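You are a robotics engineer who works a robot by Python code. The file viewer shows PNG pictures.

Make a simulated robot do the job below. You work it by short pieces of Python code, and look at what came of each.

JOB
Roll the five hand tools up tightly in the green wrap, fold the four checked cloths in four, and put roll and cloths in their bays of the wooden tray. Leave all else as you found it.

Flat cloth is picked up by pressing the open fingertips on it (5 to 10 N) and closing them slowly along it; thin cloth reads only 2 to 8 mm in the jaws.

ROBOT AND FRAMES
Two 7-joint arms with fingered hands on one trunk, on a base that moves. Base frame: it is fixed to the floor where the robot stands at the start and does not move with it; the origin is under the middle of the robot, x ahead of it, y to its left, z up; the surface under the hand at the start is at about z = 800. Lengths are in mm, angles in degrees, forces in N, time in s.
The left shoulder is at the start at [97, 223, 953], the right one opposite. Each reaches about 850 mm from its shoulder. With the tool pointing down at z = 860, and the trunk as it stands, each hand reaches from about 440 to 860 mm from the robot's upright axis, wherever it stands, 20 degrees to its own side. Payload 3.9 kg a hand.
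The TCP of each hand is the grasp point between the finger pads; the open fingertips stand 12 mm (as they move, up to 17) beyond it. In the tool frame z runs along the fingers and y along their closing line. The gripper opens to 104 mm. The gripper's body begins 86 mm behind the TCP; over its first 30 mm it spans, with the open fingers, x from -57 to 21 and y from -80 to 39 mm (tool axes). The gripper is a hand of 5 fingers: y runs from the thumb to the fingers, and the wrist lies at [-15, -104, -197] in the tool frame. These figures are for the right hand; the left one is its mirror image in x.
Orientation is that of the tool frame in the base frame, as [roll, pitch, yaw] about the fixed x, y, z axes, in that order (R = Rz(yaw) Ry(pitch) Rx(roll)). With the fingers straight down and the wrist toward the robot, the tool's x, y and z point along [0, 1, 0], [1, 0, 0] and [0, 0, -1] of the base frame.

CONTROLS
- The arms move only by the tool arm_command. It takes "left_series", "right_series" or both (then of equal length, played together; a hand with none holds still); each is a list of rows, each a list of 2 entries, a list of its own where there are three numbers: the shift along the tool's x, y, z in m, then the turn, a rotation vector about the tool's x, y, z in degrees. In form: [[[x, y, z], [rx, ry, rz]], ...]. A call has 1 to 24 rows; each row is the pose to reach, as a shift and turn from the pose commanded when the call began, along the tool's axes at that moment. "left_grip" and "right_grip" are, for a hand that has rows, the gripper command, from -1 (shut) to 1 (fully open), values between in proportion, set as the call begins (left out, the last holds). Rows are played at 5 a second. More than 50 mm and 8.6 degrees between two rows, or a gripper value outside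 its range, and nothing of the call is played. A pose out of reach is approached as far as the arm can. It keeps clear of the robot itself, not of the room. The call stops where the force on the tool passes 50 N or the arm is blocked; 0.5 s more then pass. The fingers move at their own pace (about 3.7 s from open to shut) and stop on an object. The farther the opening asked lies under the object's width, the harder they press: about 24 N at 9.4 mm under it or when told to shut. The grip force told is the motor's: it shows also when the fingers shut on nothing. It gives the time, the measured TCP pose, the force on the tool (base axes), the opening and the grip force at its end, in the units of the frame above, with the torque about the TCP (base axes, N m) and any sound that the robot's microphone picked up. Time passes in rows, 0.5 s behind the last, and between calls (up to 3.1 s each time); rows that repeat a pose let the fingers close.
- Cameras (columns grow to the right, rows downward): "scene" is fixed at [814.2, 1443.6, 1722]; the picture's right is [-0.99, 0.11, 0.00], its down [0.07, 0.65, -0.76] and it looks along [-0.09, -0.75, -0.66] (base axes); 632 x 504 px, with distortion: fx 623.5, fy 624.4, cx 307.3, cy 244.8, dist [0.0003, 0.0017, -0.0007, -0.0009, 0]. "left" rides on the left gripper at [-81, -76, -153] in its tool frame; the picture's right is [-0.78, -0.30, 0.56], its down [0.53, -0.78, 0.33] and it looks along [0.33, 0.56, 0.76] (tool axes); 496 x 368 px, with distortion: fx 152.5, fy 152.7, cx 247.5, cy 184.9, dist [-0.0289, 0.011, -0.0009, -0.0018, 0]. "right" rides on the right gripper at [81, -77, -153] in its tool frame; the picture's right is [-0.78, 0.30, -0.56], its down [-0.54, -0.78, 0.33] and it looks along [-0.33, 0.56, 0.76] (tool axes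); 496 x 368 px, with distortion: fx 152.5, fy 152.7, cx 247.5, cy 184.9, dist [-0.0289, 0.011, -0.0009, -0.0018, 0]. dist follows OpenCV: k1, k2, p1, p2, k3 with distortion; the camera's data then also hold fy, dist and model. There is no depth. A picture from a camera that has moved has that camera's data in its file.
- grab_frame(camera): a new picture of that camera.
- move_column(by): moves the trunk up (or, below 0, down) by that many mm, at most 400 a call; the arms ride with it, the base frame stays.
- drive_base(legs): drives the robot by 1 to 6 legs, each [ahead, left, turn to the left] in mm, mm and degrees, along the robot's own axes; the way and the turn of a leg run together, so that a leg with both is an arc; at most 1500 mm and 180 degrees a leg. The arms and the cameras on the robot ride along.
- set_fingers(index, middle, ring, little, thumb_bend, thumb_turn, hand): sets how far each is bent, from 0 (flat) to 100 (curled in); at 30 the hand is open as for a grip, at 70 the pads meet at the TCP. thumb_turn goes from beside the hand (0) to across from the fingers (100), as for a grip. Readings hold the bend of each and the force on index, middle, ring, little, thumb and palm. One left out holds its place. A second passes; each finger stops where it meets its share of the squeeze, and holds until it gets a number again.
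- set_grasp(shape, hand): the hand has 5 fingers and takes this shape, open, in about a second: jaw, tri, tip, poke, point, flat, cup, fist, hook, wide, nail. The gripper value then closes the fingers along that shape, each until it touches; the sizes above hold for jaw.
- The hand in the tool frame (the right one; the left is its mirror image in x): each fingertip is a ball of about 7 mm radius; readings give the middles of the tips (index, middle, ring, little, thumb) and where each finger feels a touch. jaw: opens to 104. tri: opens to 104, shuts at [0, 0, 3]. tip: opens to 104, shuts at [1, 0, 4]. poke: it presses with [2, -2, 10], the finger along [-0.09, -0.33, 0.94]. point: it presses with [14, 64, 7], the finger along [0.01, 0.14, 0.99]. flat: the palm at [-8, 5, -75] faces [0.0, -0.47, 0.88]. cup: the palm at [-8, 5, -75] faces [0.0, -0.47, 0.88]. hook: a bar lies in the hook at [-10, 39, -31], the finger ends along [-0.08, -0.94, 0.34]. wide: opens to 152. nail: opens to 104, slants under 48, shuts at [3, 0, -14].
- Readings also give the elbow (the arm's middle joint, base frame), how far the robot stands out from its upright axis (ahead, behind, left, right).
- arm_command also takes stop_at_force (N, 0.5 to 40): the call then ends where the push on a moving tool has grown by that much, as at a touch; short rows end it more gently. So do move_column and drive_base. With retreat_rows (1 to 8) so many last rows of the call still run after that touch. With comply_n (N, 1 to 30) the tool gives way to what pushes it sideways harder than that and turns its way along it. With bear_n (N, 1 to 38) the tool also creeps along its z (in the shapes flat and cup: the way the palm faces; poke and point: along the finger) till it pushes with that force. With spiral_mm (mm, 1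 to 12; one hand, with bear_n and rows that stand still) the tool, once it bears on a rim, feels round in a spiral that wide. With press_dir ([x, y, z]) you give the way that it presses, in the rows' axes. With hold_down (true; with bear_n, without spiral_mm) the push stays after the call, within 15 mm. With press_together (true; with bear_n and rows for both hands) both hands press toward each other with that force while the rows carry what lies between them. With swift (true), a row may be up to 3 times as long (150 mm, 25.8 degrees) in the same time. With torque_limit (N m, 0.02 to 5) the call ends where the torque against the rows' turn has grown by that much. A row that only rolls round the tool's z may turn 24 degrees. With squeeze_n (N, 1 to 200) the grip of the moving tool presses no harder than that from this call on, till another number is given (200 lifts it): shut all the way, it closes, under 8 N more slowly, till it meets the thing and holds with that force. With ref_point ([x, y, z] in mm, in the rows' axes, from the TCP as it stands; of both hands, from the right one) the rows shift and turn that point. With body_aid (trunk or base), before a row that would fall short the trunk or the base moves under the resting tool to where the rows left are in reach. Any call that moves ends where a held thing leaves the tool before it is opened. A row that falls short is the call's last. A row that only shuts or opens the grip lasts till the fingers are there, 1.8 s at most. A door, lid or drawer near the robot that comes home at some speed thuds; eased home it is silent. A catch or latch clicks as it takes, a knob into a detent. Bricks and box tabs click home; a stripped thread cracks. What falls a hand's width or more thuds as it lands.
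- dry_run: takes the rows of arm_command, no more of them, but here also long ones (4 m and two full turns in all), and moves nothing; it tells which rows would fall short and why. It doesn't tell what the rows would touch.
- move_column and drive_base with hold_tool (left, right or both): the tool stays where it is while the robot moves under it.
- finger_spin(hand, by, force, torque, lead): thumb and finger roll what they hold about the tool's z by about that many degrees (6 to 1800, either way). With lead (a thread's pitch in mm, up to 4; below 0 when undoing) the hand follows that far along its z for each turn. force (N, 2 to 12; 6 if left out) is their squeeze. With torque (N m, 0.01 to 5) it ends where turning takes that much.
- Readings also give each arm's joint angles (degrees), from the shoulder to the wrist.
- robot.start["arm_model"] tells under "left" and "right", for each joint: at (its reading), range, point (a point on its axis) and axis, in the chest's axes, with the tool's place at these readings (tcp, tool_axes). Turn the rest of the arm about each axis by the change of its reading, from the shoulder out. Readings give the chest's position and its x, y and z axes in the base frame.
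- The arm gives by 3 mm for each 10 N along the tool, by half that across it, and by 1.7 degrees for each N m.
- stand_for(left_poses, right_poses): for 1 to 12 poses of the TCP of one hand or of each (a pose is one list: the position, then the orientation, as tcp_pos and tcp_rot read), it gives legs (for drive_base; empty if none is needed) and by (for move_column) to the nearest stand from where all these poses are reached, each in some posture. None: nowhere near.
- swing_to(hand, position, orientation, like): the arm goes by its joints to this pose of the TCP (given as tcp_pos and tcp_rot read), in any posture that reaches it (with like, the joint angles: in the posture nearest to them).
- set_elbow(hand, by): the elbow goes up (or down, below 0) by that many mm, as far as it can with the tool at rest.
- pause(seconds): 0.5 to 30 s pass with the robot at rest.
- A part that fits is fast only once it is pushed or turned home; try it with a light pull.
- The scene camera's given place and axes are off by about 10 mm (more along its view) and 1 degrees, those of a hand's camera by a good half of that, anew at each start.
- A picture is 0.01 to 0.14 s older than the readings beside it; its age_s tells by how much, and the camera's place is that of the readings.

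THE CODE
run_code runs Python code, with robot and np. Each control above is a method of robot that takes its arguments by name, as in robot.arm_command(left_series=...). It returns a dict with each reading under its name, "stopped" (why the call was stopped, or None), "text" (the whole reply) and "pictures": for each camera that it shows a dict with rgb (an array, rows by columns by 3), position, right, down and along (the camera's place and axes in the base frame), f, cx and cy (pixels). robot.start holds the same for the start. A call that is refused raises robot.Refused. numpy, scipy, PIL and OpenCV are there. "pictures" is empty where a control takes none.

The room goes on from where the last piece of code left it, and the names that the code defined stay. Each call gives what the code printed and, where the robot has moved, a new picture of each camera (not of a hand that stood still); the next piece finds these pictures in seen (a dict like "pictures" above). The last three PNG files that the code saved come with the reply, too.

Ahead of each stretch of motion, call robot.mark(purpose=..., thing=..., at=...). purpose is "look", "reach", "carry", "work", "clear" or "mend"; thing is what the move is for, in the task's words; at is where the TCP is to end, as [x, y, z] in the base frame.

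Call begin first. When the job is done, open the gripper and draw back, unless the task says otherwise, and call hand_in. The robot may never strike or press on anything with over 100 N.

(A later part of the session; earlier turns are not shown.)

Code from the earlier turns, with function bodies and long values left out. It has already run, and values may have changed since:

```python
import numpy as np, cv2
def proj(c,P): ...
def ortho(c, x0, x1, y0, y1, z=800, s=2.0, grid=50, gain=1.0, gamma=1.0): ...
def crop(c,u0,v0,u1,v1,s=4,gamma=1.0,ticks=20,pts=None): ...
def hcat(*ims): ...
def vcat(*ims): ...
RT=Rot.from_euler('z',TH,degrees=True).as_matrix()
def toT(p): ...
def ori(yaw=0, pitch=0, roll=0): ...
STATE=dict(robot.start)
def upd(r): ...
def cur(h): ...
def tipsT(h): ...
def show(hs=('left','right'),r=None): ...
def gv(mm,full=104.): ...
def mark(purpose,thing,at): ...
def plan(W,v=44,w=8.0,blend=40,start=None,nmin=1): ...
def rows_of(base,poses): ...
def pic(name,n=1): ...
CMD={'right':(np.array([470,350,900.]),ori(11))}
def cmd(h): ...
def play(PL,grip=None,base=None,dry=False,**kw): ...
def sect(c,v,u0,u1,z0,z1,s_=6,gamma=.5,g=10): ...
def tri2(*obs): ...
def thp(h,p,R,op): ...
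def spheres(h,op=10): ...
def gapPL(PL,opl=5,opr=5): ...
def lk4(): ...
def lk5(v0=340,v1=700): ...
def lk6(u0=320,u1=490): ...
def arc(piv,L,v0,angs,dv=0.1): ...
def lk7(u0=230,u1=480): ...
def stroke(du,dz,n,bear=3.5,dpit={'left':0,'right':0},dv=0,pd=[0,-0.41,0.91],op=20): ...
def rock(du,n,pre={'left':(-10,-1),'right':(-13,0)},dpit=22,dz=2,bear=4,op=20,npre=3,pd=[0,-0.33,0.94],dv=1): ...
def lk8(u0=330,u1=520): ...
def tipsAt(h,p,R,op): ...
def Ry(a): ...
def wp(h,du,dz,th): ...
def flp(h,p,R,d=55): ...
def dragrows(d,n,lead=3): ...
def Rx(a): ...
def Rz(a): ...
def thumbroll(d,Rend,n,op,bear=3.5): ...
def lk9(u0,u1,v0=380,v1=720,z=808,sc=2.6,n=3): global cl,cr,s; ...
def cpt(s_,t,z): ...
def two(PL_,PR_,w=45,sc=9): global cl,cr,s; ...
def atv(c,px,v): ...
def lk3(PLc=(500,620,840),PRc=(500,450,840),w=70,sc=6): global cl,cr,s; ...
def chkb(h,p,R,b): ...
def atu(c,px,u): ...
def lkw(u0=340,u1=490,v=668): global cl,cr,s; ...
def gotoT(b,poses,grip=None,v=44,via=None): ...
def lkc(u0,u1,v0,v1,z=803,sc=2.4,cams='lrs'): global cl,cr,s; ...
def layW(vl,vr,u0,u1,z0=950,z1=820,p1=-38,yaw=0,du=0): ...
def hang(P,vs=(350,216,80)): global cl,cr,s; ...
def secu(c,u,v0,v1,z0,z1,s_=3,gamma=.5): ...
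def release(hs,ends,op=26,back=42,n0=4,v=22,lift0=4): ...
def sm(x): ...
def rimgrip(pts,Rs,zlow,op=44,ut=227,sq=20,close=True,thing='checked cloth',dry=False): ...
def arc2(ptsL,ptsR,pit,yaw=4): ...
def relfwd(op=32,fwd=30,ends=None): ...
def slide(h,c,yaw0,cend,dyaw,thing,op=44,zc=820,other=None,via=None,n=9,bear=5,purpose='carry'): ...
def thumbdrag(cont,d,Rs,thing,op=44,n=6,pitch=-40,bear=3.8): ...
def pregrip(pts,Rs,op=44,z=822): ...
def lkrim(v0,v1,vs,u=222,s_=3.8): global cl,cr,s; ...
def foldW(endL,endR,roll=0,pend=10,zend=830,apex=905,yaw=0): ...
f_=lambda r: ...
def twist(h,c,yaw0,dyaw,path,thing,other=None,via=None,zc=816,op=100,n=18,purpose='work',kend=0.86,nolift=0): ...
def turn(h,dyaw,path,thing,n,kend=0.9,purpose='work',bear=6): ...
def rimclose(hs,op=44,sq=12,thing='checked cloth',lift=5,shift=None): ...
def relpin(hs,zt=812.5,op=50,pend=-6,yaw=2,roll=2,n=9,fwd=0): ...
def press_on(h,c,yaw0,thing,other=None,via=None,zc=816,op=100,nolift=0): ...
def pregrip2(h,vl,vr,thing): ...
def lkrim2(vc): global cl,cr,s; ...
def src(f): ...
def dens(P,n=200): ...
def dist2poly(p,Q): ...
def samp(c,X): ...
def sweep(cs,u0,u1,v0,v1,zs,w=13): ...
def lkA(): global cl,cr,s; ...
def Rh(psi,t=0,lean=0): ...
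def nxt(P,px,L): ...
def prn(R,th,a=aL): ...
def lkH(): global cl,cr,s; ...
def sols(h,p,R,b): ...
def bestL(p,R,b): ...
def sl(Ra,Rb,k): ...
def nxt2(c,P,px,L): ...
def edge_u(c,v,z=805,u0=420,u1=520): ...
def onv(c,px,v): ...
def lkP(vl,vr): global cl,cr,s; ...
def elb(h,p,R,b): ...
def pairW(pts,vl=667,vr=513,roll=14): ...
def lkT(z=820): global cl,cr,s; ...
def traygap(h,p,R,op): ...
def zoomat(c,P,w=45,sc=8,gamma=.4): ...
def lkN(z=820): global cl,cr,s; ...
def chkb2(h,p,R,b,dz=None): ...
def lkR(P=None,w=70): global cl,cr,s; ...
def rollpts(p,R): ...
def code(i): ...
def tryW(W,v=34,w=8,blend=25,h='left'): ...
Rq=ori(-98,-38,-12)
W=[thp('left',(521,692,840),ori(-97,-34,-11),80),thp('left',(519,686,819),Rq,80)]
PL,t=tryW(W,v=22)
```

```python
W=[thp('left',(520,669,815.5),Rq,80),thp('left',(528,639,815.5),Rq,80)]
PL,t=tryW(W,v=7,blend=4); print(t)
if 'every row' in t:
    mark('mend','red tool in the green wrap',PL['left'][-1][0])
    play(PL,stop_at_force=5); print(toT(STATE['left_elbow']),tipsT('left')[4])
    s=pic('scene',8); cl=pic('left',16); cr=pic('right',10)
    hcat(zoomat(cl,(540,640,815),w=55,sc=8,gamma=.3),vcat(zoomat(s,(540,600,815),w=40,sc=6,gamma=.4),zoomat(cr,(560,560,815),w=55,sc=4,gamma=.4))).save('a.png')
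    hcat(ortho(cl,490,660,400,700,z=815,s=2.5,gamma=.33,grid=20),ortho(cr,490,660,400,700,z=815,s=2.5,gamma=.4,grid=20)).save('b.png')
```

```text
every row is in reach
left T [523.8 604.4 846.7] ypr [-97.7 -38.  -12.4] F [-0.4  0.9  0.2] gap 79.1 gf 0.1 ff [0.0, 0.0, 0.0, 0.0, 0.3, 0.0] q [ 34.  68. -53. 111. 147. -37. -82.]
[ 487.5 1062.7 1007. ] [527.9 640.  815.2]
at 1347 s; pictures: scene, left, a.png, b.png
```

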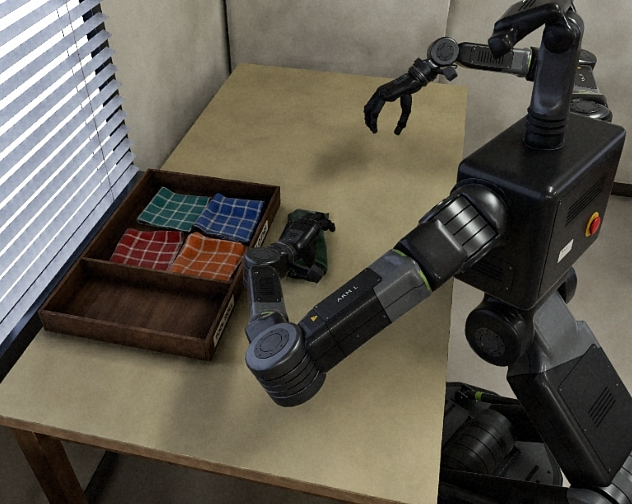

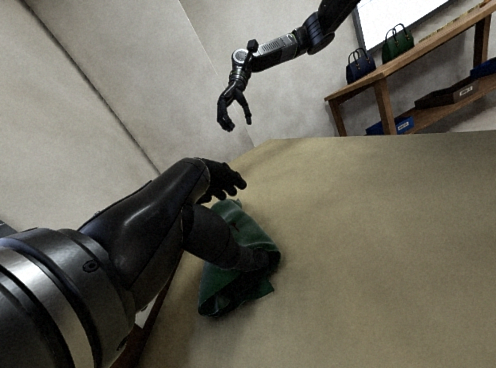

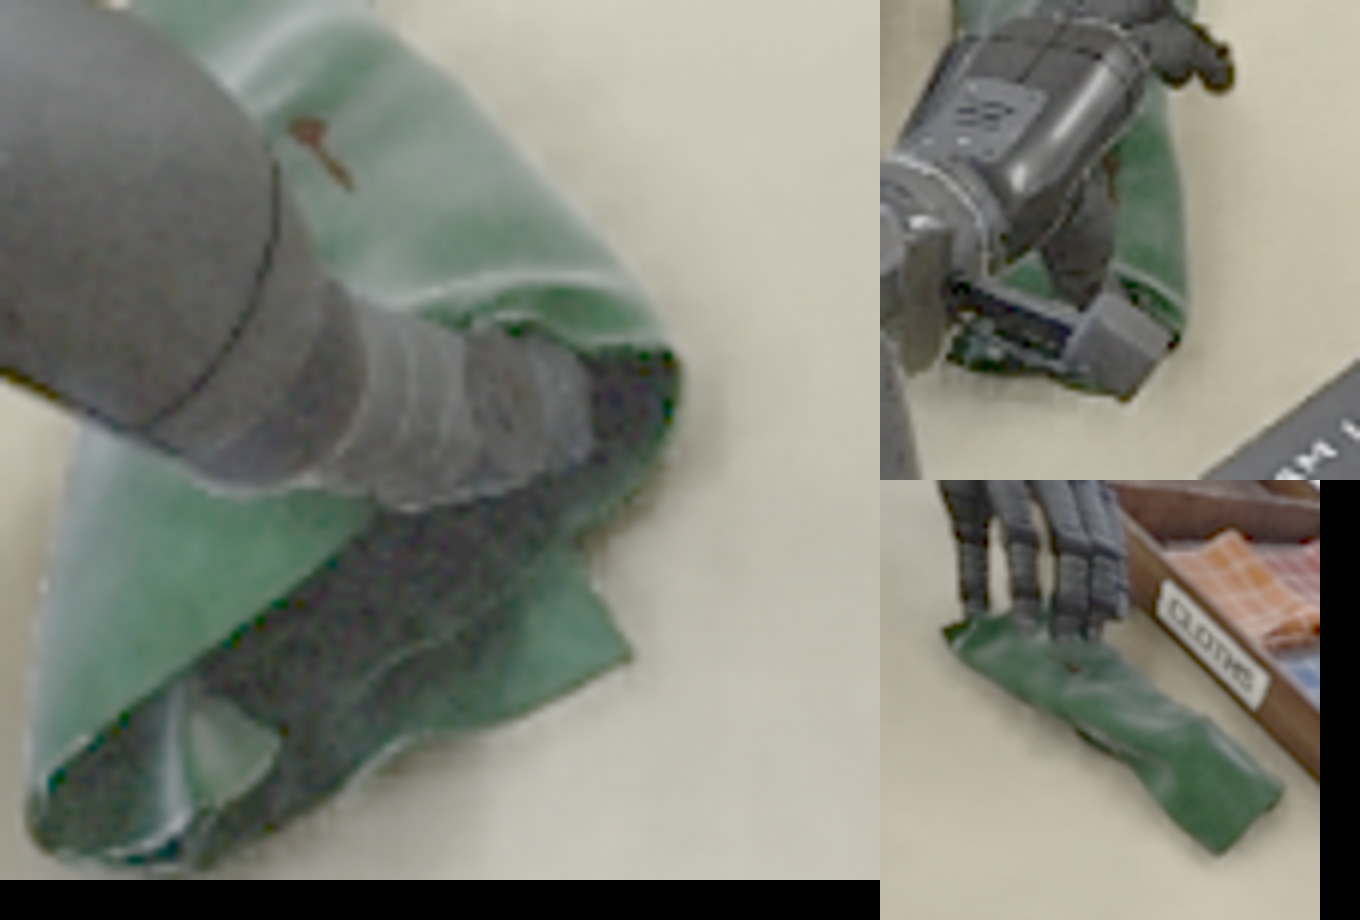

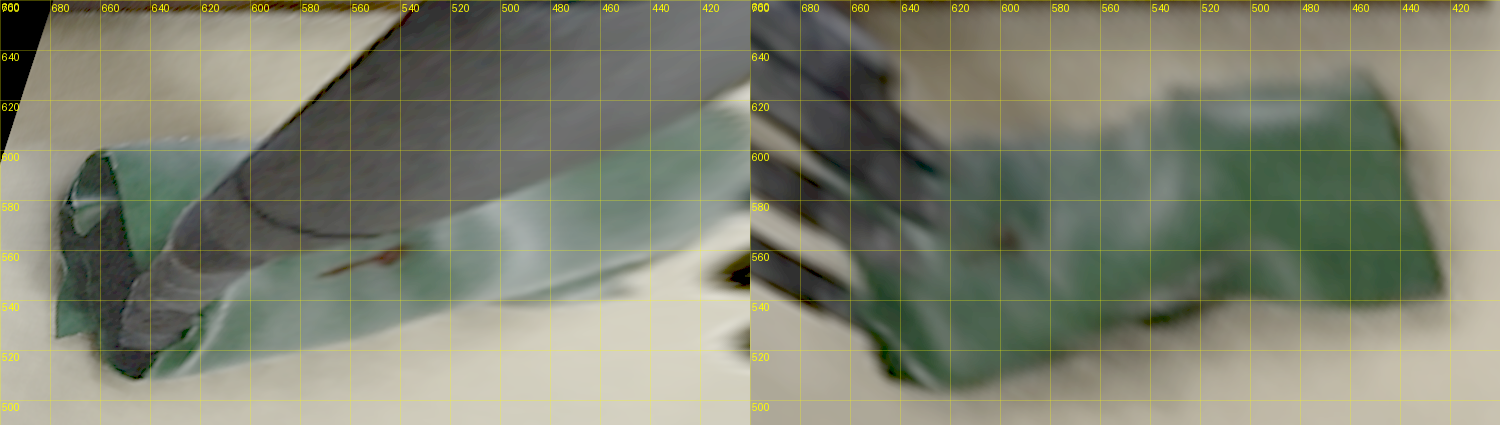

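```python
CMD.clear()
W=[thp('left',(523,668,816.5),Rq,80),thp('left',(524,692,826),Rq,80)]
PL,t=tryW(W,v=9,blend=6); print(t)
if 'every row' in t:
    mark('mend','red tool in the green wrap',PL['left'][-1][0])
    play(PL); print(toT(STATE['left_elbow']),tipsT('left')[4])
    s=pic('scene',8); cl=pic('left',16); cr=pic('right',10)
    hcat(zoomat(cl,(540,640,815),w=50,sc=9,gamma=.3),vcat(zoomat(s,(540,600,815),w=40,sc=6,gamma=.4),zoomat(cr,(560,560,815),w=55,sc=4,gamma=.4))).save('a.png')
    hcat(ortho(cl,490,660,400,700,z=815,s=2.5,gamma=.33,grid=20),ortho(cr,490,660,400,700,z=815,s=2.5,gamma=.4,grid=20)).save('b.png')
```

```text
every row is in reach
left T [519.8 656.3 857.3] ypr [-98.  -37.8 -11.8] F [-0.3  0.1  0.4] gap 78.0 gf 0.1 ff [0.0, 0.1, 0.1, 0.0, 0.0, 0.1] q [ 13.  75. -33. 114. 150. -43. -86.]
[ 456.1 1097.7 1028. ] [524.3 690.9 826.3]
at 1349 s; pictures: scene, left, a.png, b.png
```

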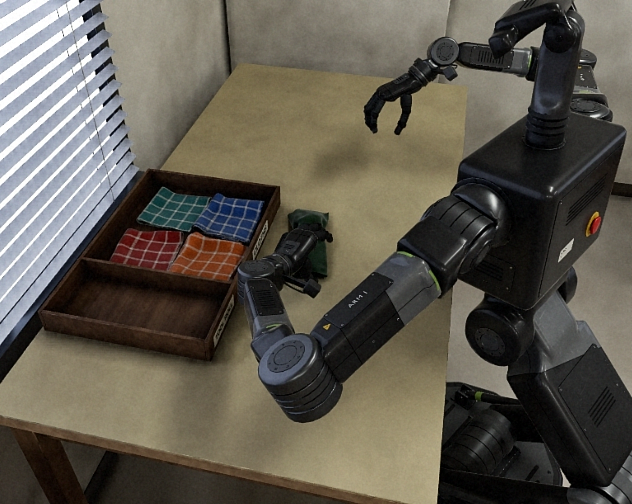

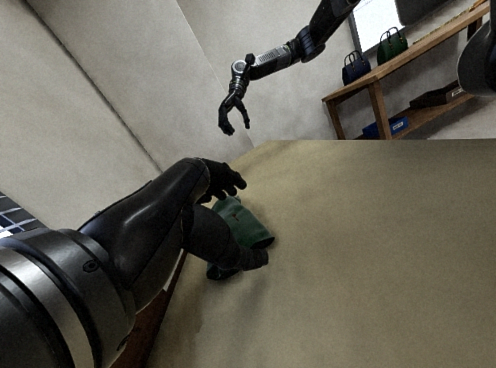

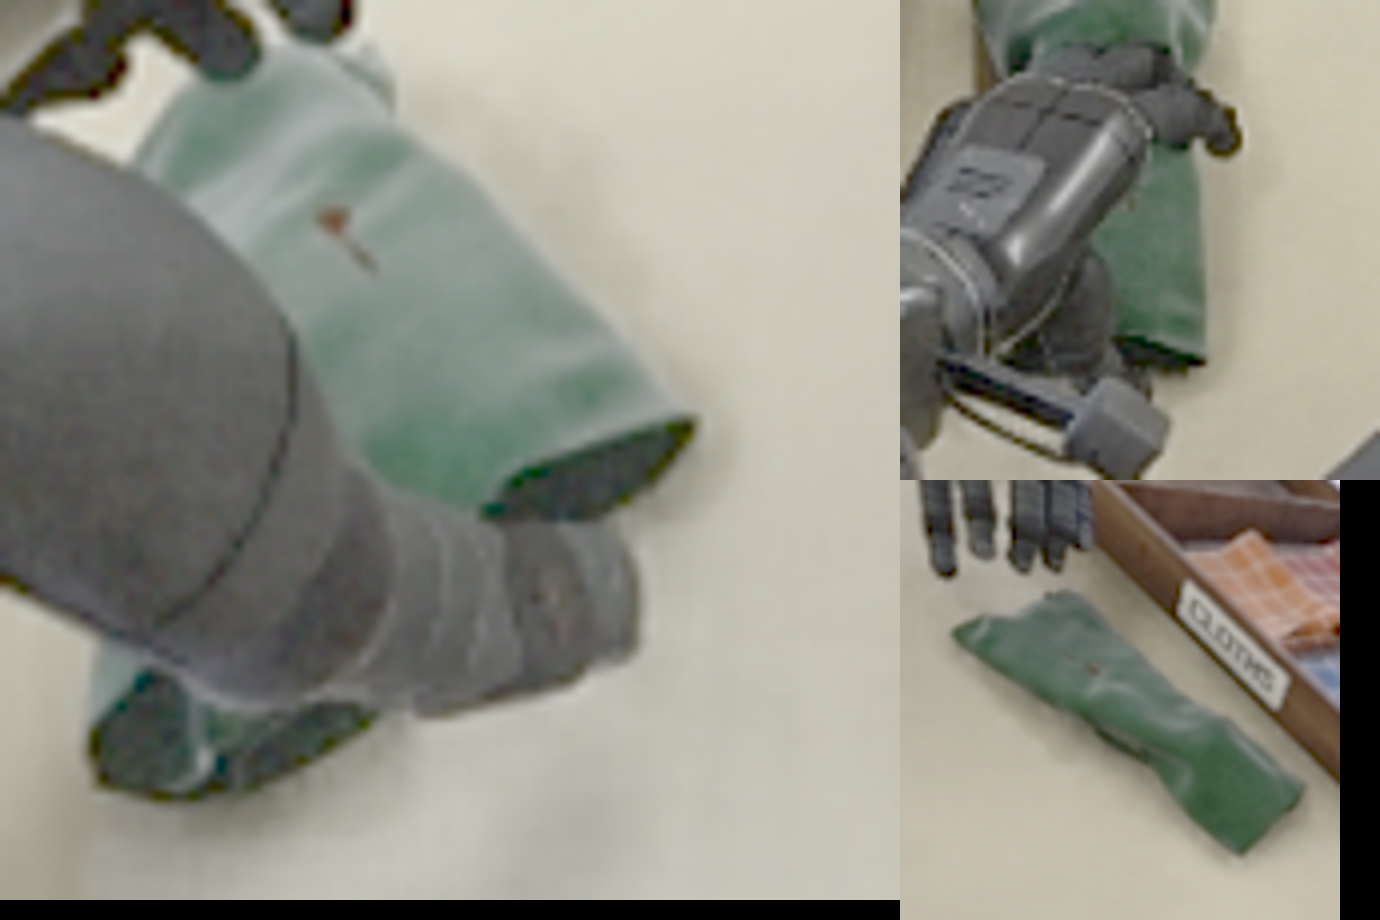

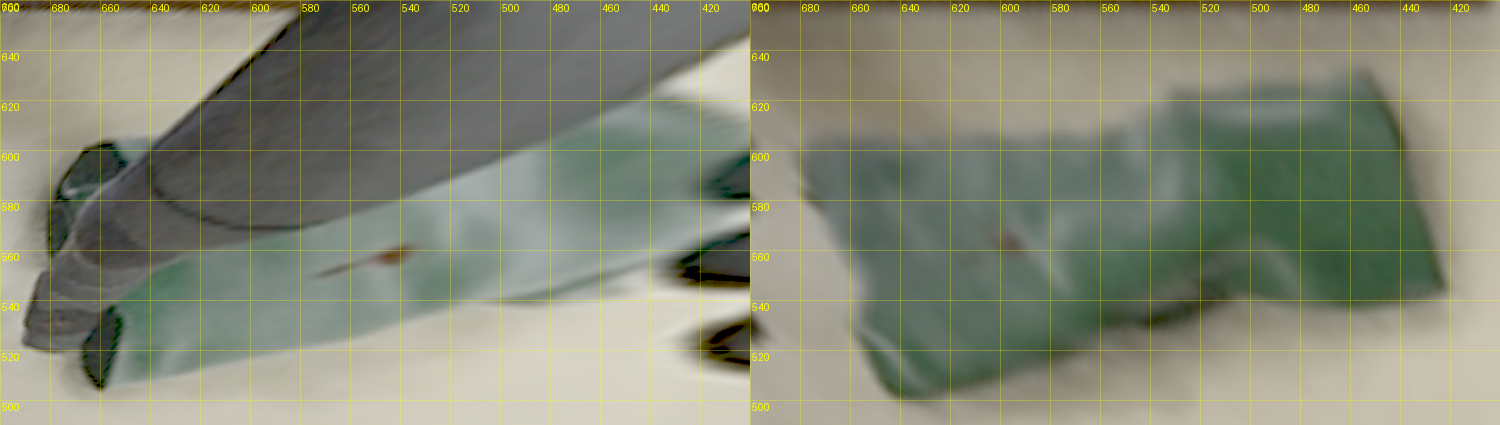

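```python
Rg=ori(6,-1,0)
W=[(np.array([540,655,895.]),ori(-92,-18,-9)),(np.array([580,605,905.]),ori(-48,-3,-3)),(np.array([569,563,885.]),Rg)]
PL,t=tryW(W+[(np.array([569,562,815.]),Rg)]); print(t)
PL,t=tryW(W); print(t,min(traygap('left',a,c,92)[0] for a,c in PL['left']))
if 'every row' in t:
    mark('reach','tool roll in the green wrap',PL['left'][-1][0])
    play(PL,grip={'left':gv(92)}); print(toT(STATE['left_elbow']))
    s=pic('scene',10); cl=pic('left',14); cr=pic('right',10)
    vcat(hcat(ortho(cl,490,660,400,700,z=812,s=2.5,gamma=.33,grid=20),ortho(cr,490,660,400,700,z=812,s=2.5,gamma=.4,grid=20)),hcat(ortho(s,490,660,400,700,z=812,s=2.5,gamma=.45,grid=20),crop(s,275,235,340,290,s=8,gamma=.38))).save('a.png')
```

```text
every row is in reach
every row is in reach 48.1
left T [568.7 561.6 885.2] ypr [ 6.1 -1.3 -0.1] F [-0.1 -0.  -0.2] gap 91.0 gf 0.1 ff [0.1, 0.0, 0.0, 0.1, 0.1, 0.0] q [  82.   32.  -84.  123.   46. -115.  117.]
[ 592.  838. 1059.]
at 1353 s; pictures: scene, left, a.png
```

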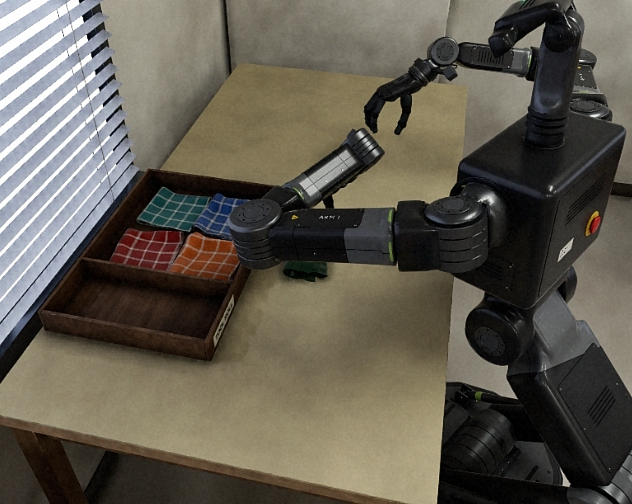

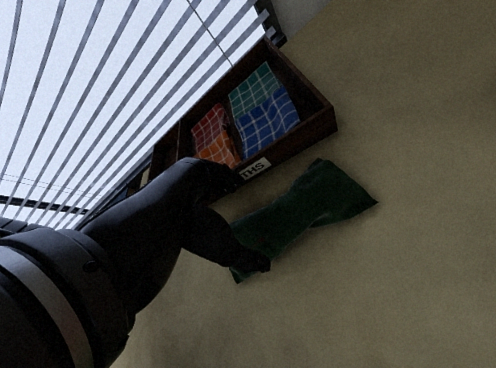

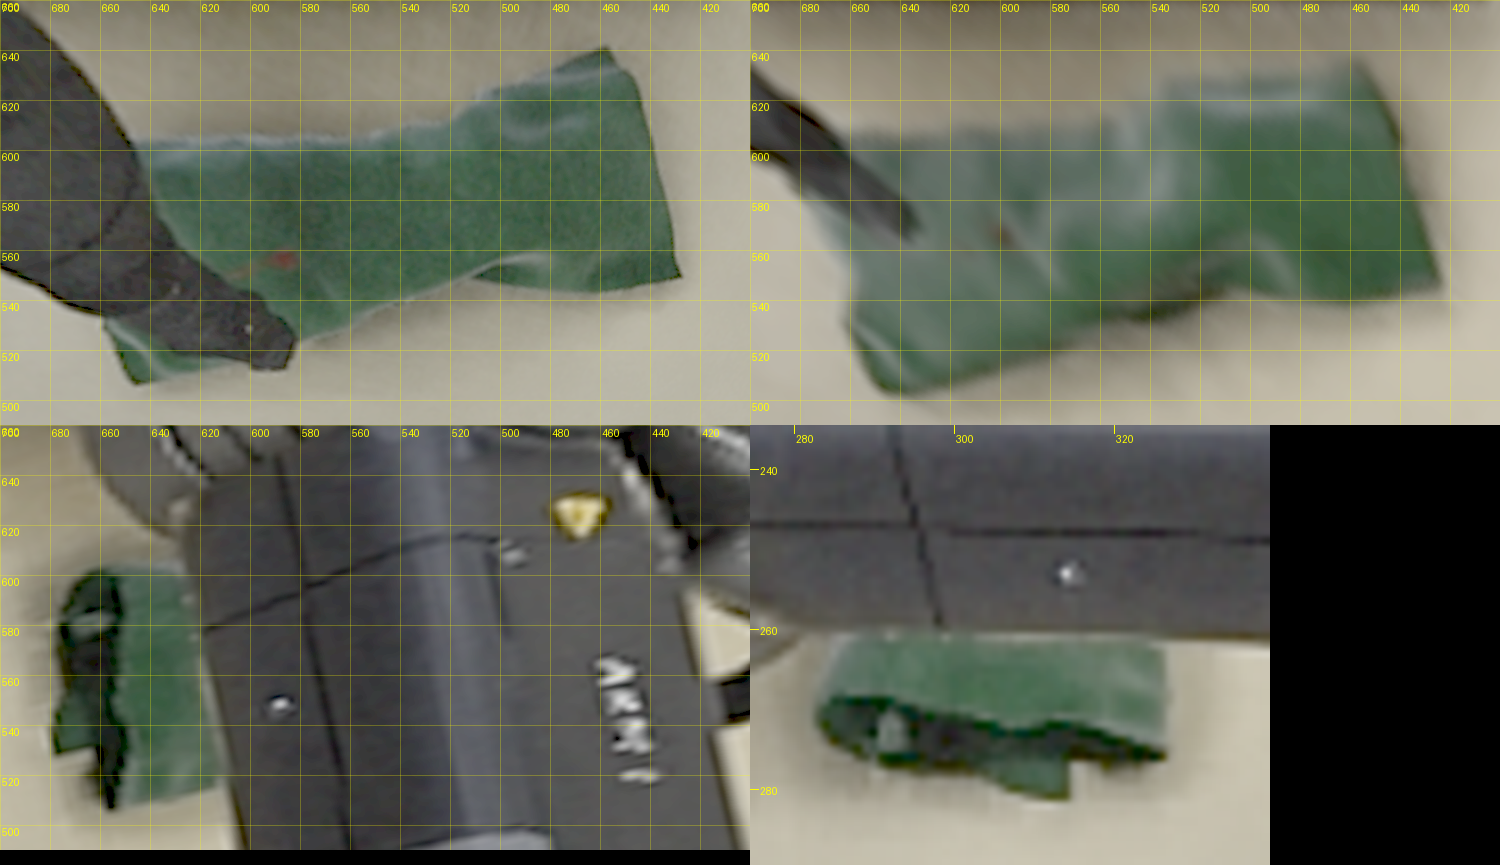

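```python
Rg=ori(8,-1,0)
W=[(np.array([569,566,860.]),Rg),(np.array([569,566,817.]),Rg)]
PL,t=tryW(W,v=20,blend=15); print(t)
if 'every row' in t:
    mark('reach','tool roll in the green wrap',(569,566,815))
    play(PL); print(tipsT('left'),toT(STATE['left_elbow'])); T_before=RT.T@np.array(STATE['left_torque']); print(T_before.tolist())
    lkR()
```

```text
every row is in reach
left T [569.2 565.4 816.5] ypr [ 7.8 -1.2  0.1] F [-0.  -0.2  0.1] gap 91.0 gf 0.1 ff [0.0, 0.1, 0.0, 0.0, 0.0, 0.0] q [  85.   32. -100.  119.   44. -104.  127.]
[[622.7 567.3 813.4]
 [620.4 584.3 814.5]
 [620.2 600.3 817.9]
 [614.9 613.5 833.5]
 [516.  558.4 812.2]] [ 592.6  832.9 1067. ]
[0.041132430595555616, 0.002850114612046362, 0.05]
at 1354 s; pictures: scene, left, a.png
```

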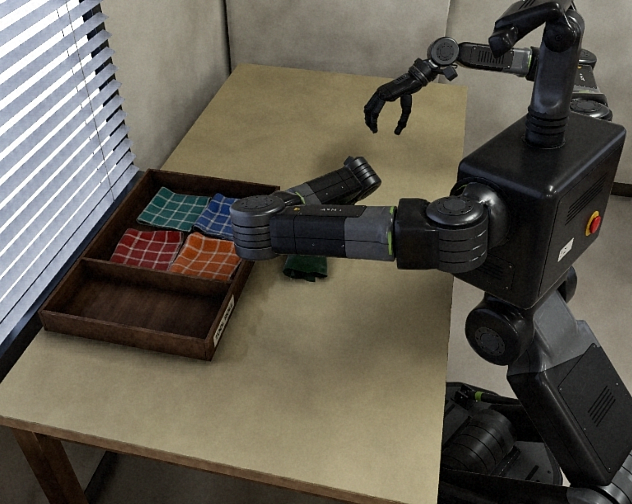

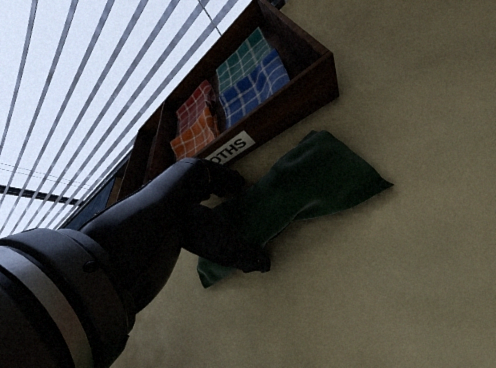

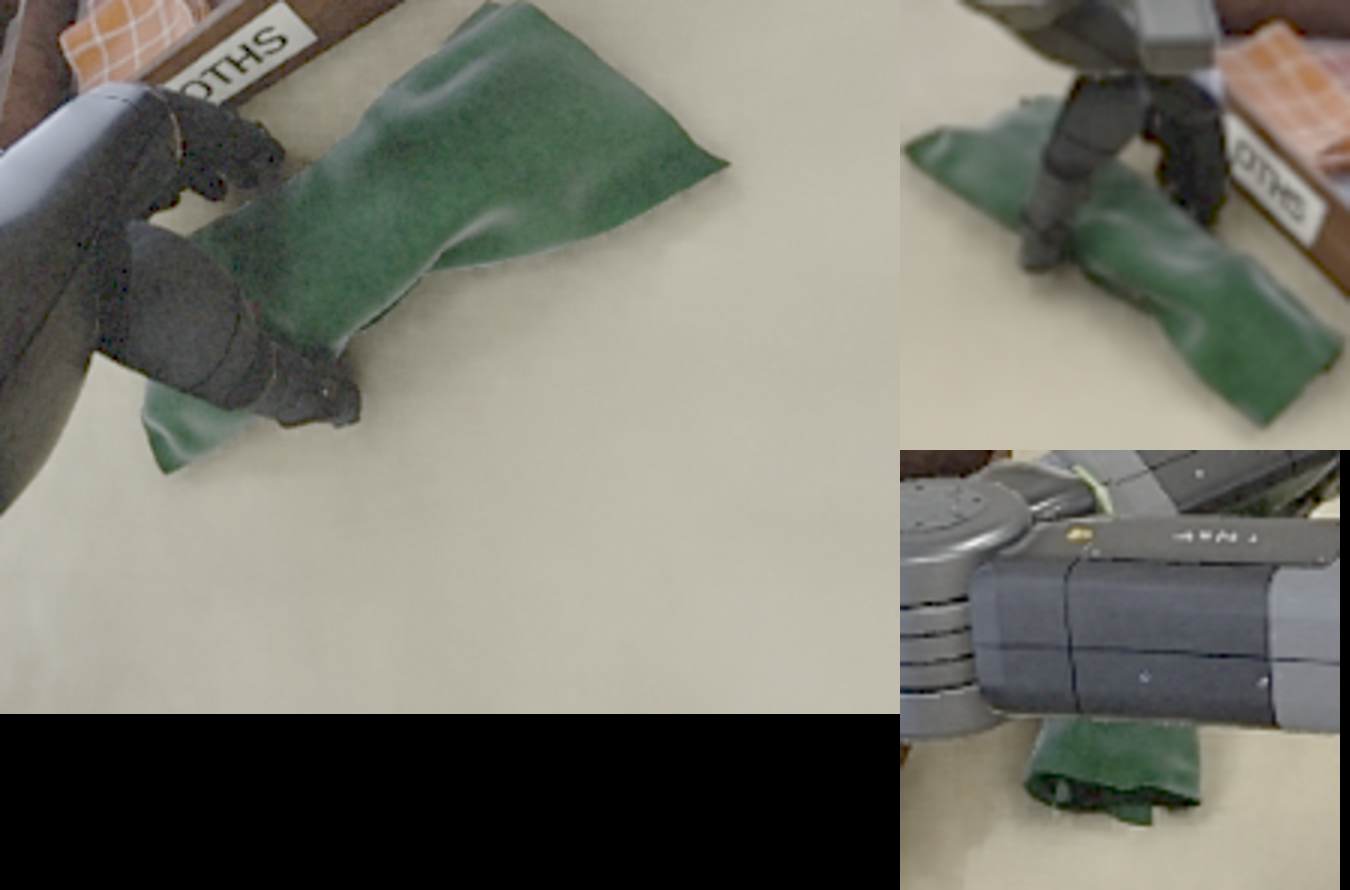

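```python
mark('work','tool roll in the green wrap',(573,566,813))
rows=[[[0,4*min(1,(i+1)/14)/1000,min(4.0,2.0*(i+1))/1000],[0,0,0]] for i in range(24)]
r=upd(robot.arm_command(left_series=rows,left_grip=gv(20),bear_n=3,squeeze_n=7)); CMD.pop('left',None); show(['left'],r)
print(tipsT('left'),STATE.get('left_touch'))
lkR()
```

```text
left T [572.6 565.3 813.6] ypr [ 7.7 -1.2  0.1] F [ 0.2 -0.5  3. ] gap 21.7 gf 4.3 ff [0.1, 0.0, 0.0, 0.0, 0.1, 0.0] q [  84.   32. -100.  119.   44. -104.  126.]
[[590.1 562.2 809.2]
 [584.8 578.1 810.4]
 [578.8 594.4 812.4]
 [578.7 609.2 825.6]
 [543.9 559.9 809. ]] [None, None, None, None, [4.1, -43.0, 5.8]]
at 1360 s; pictures: scene, left, a.png
```

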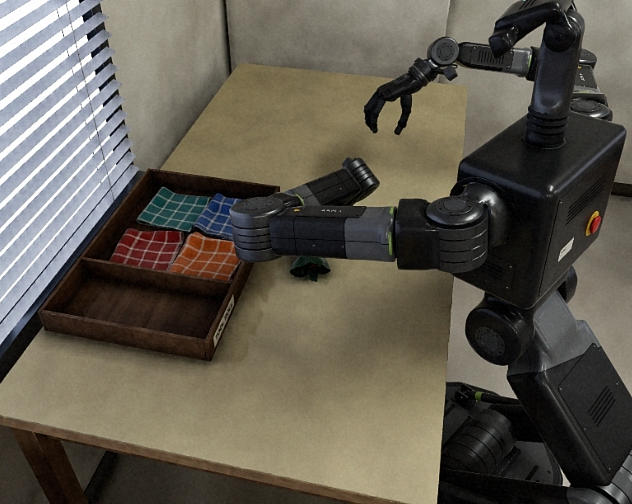

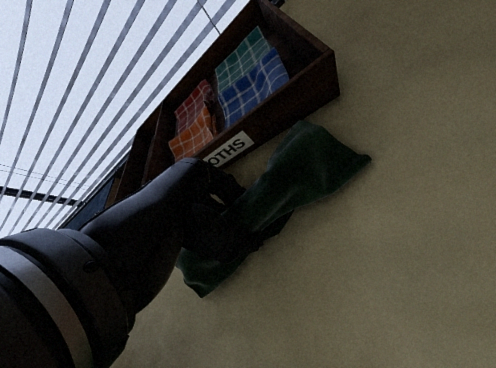

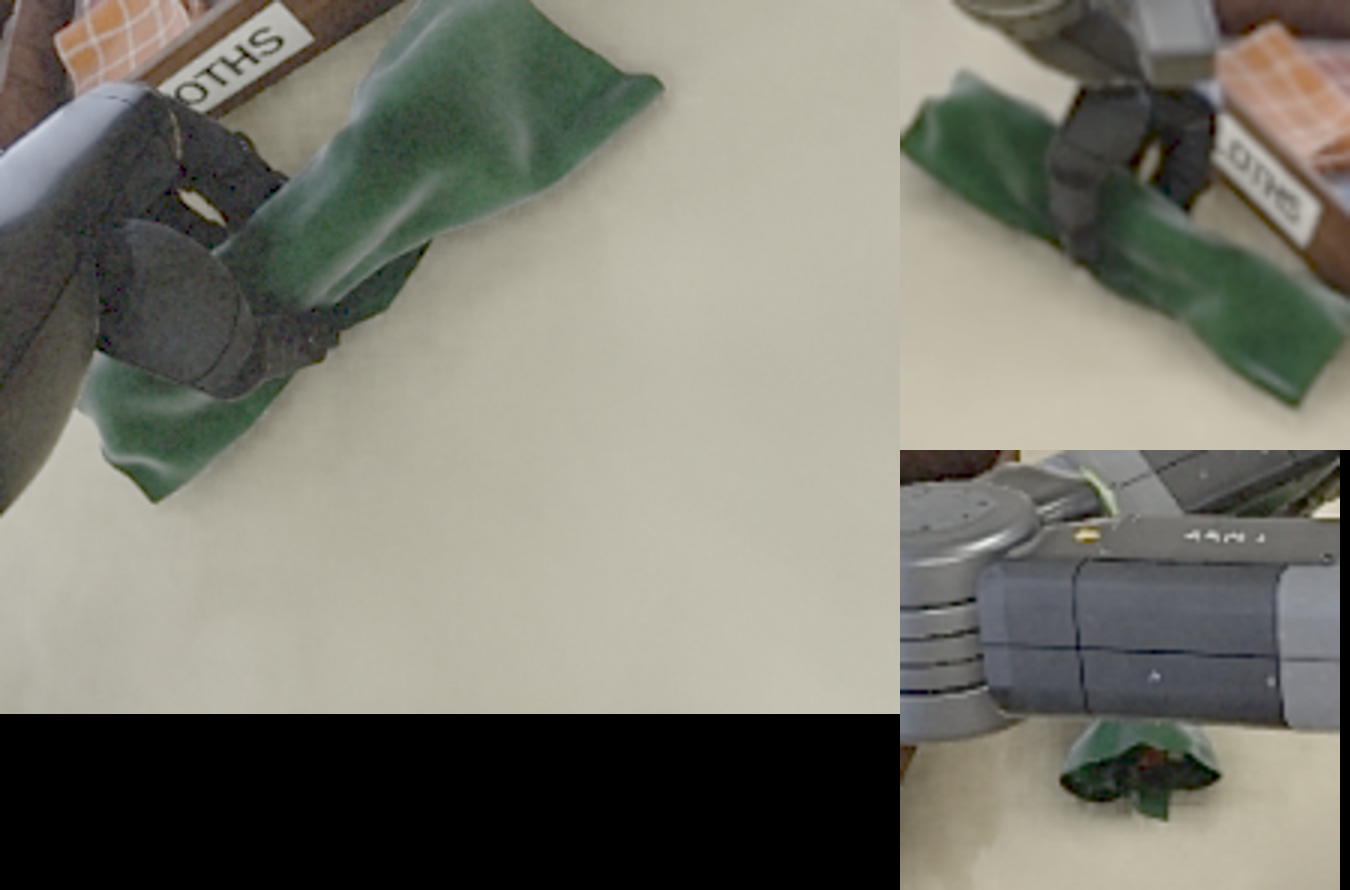

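```python
PL=plan({'left':[(np.array([573,566,840.]),Rg)]},v=6)
mark('carry','tool roll in the green wrap',(573,566,840))
play(PL)
print(tipsT('left'),STATE.get('left_touch'),(RT.T@np.array(STATE['left_torque'])).tolist())
def lkQ():
    global s,cl,cr
    s=pic('scene',10); cl=pic('left',14); cr=pic('right',12)
    P=cur('left')[0]
    x,y=[int(t) for t in np.asarray(proj(cr,P)).ravel()]
    vcat(hcat(crop(cl,160,90,400,320,s=3.2,gamma=.3),crop(s,275,235,345,295,s=9,gamma=.42)),crop(cr,x-65,y-45,x+75,y+55,s=6,gamma=.38)).save('a.png')
lkQ()
```

```text
left T [573.2 566.4 838.8] ypr [ 8.2 -1.2 -0.2] F [-0.1 -0.3 -1.8] gap 14.7 gf 0.4 ff [0.1, 0.0, 0.2, 0.0, 0.0, 0.0] q [  86.   33.  -98.  120.   47. -106.  125.]
[[587.  563.2 833.5]
 [581.9 578.9 835. ]
 [575.7 594.7 837.6]
 [574.4 610.1 850.9]
 [550.5 561.3 834.5]] [None, None, None, None, [4.1, -43.0, 5.8]] [0.012120624443294788, -0.06966412608441024, 0.05]
at 1361 s; pictures: scene, left, a.png
```

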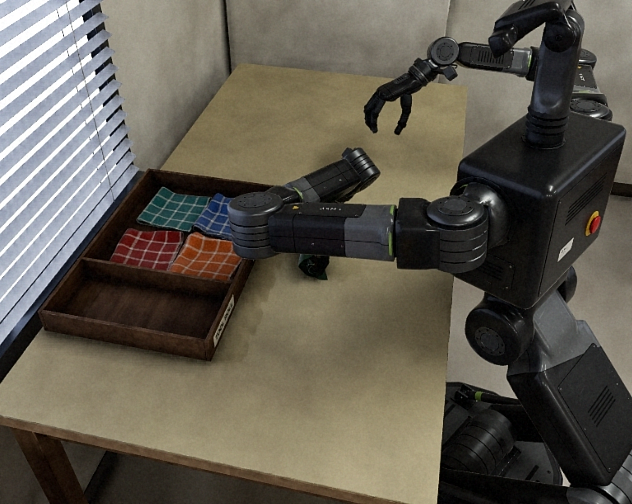

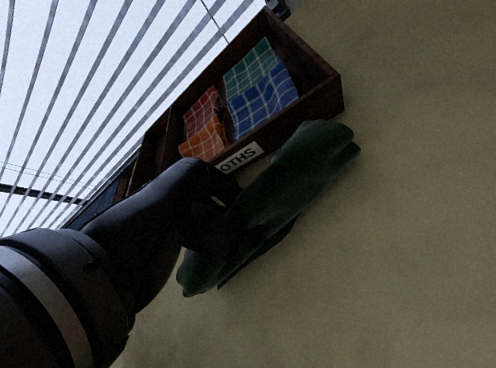

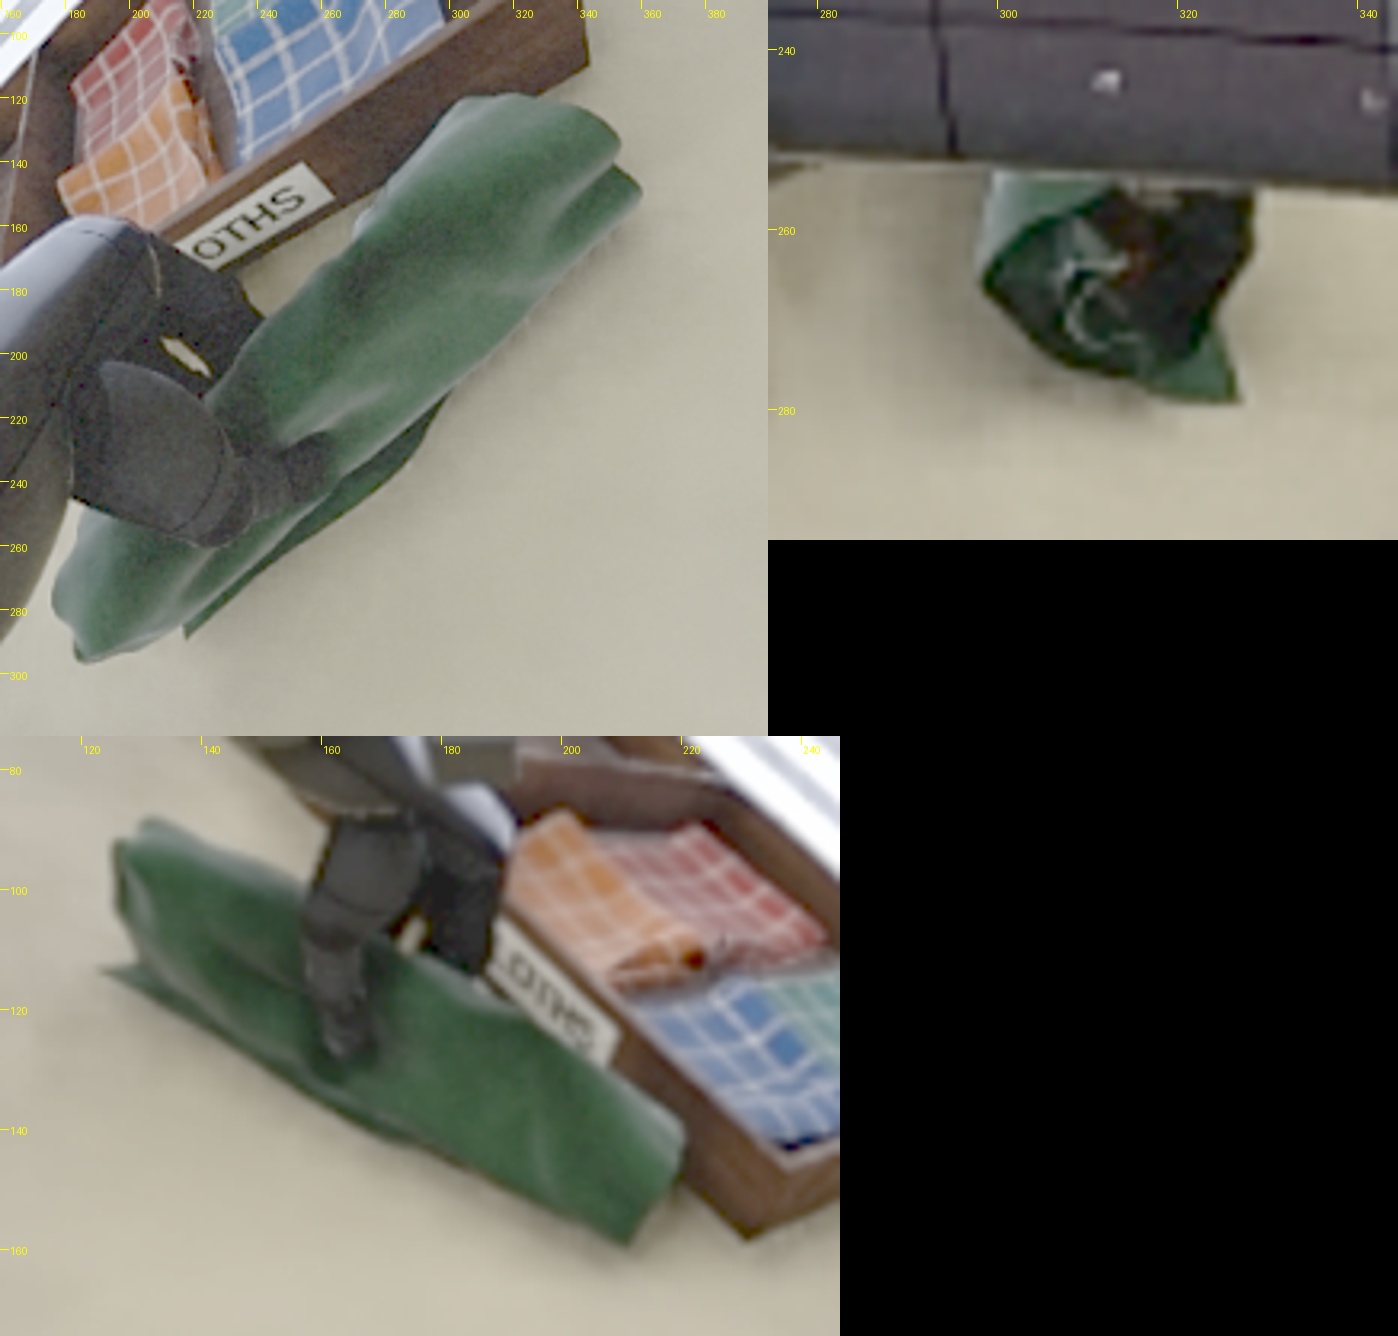

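```python
lkQ()
PT={}
PT['Rnear']=tri2((cl,360,150.5),(cr,211,159))
PT['Rtop']=tri2((cl,322,119),(cr,220,139))
PT['Ltail']=tri2((cl,217.5,288.5),(cr,123.5,113.5),(s,327,279))
PT['Lnear']=tri2((cl,184,296),(cr,125.5,103),(s,328.5,262))
PT['Ltop']=tri2((cl,176.5,277),(cr,131,88.5))
for k,v in PT.items(): print(k,v)
```

```text
Rnear (array([600.2, 429.4, 816.7]), [2.0, 2.0])
Rtop (array([629.2, 449. , 861. ]), [1.7, 1.7])
Ltail (array([504.7, 655.2, 802.3]), [1.4, 1.2, 0.4])
Lnear (array([504.6, 649.5, 847.2]), [9.9, 9.7, 1.3])
Ltop (array([525.6, 657.1, 865.5]), [0.6, 0.6])
at 1361 s; pictures: a.png
```

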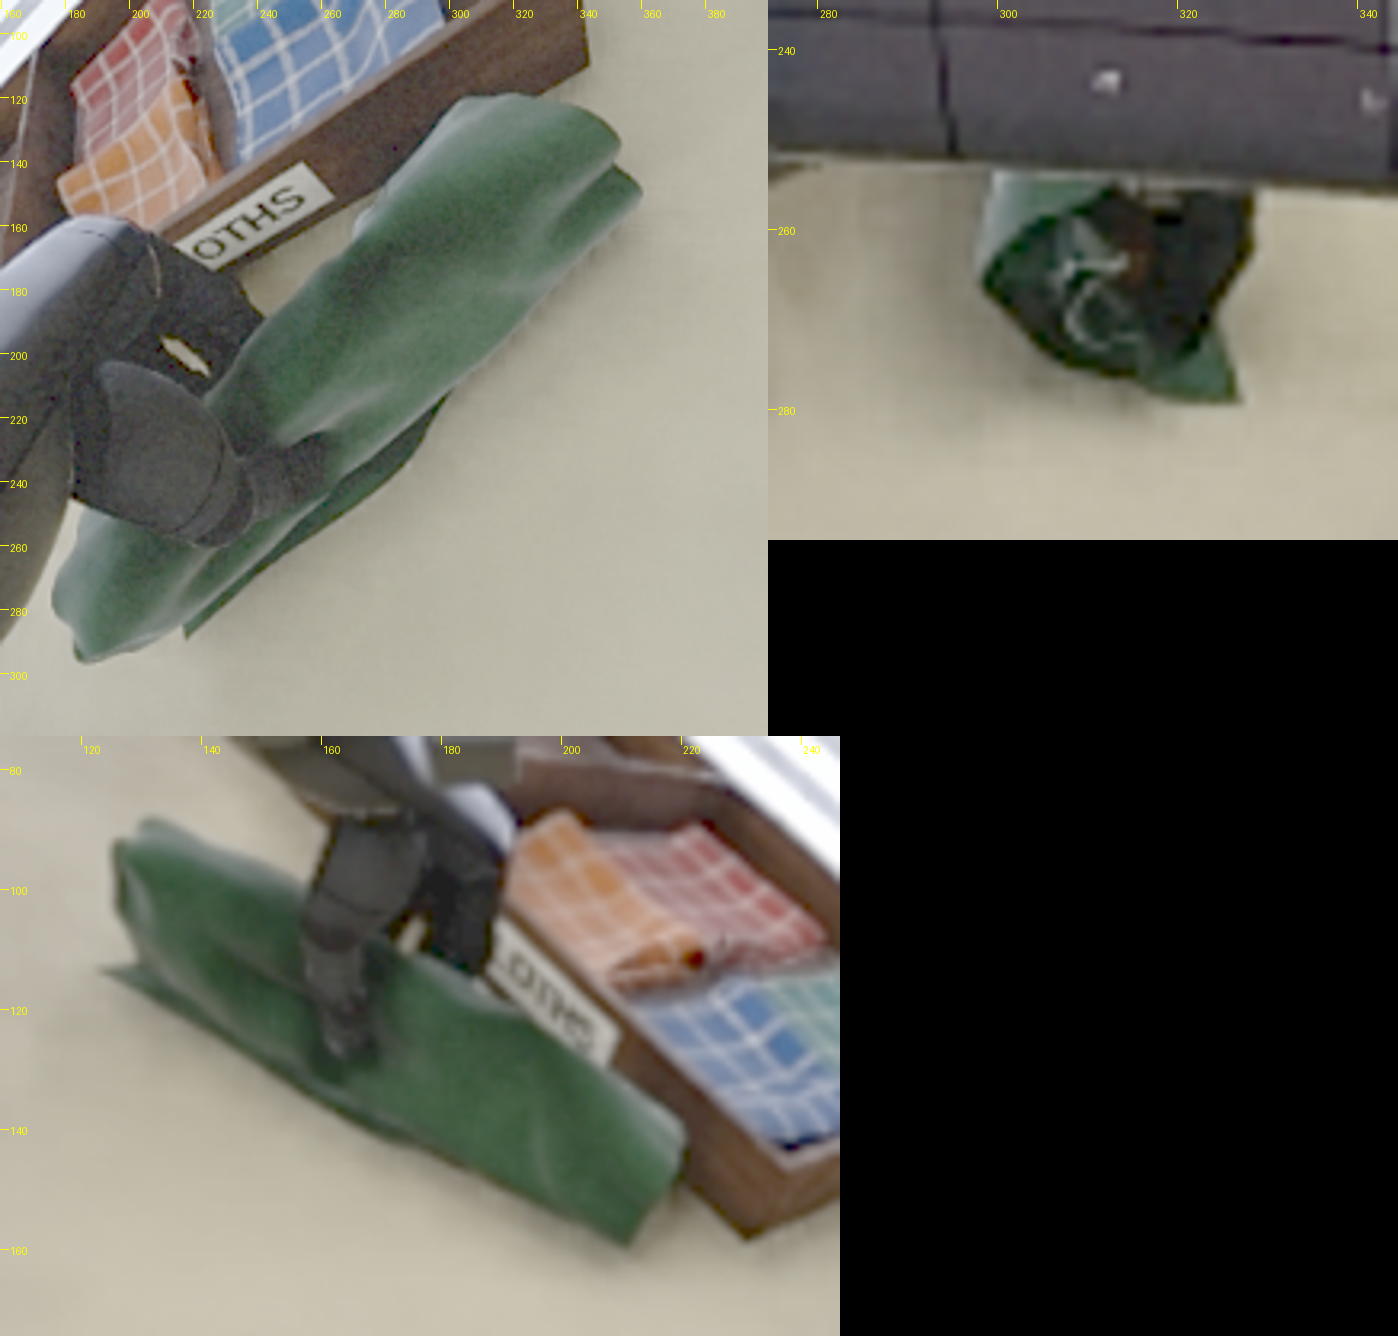

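```python
PL=plan({'left':[(np.array([571,568,880.]),Rg)]},v=7,start={'left':cmd('left')})
PL['left']=[cmd('left')]*2+PL['left']+[PL['left'][-1]]*2
mark('carry','tool roll in the green wrap',(571,568,880))
play(PL,grip={'left':gv(15)})
print(tipsT('left'),(RT.T@np.array(STATE['left_torque'])).tolist())
lkQ()
```

```text
left T [571.5 568.  878. ] ypr [ 8.2 -1.1 -0.2] F [-0.1 -0.1 -1.9] gap 15.4 gf 0.0 ff [0.1, 0.0, 0.0, 0.0, 0.0, 0.0] q [ 100.   32. -105.  123.   58. -102.  130.]
[[587.5 563.9 874.7]
 [583.9 581.3 874.5]
 [582.3 596.3 878.4]
 [582.5 613.9 890.1]
 [554.6 566.  874.9]] [0.025201470213402022, -0.012840790438404123, 0.04]
at 1365 s; pictures: scene, left, a.png
```

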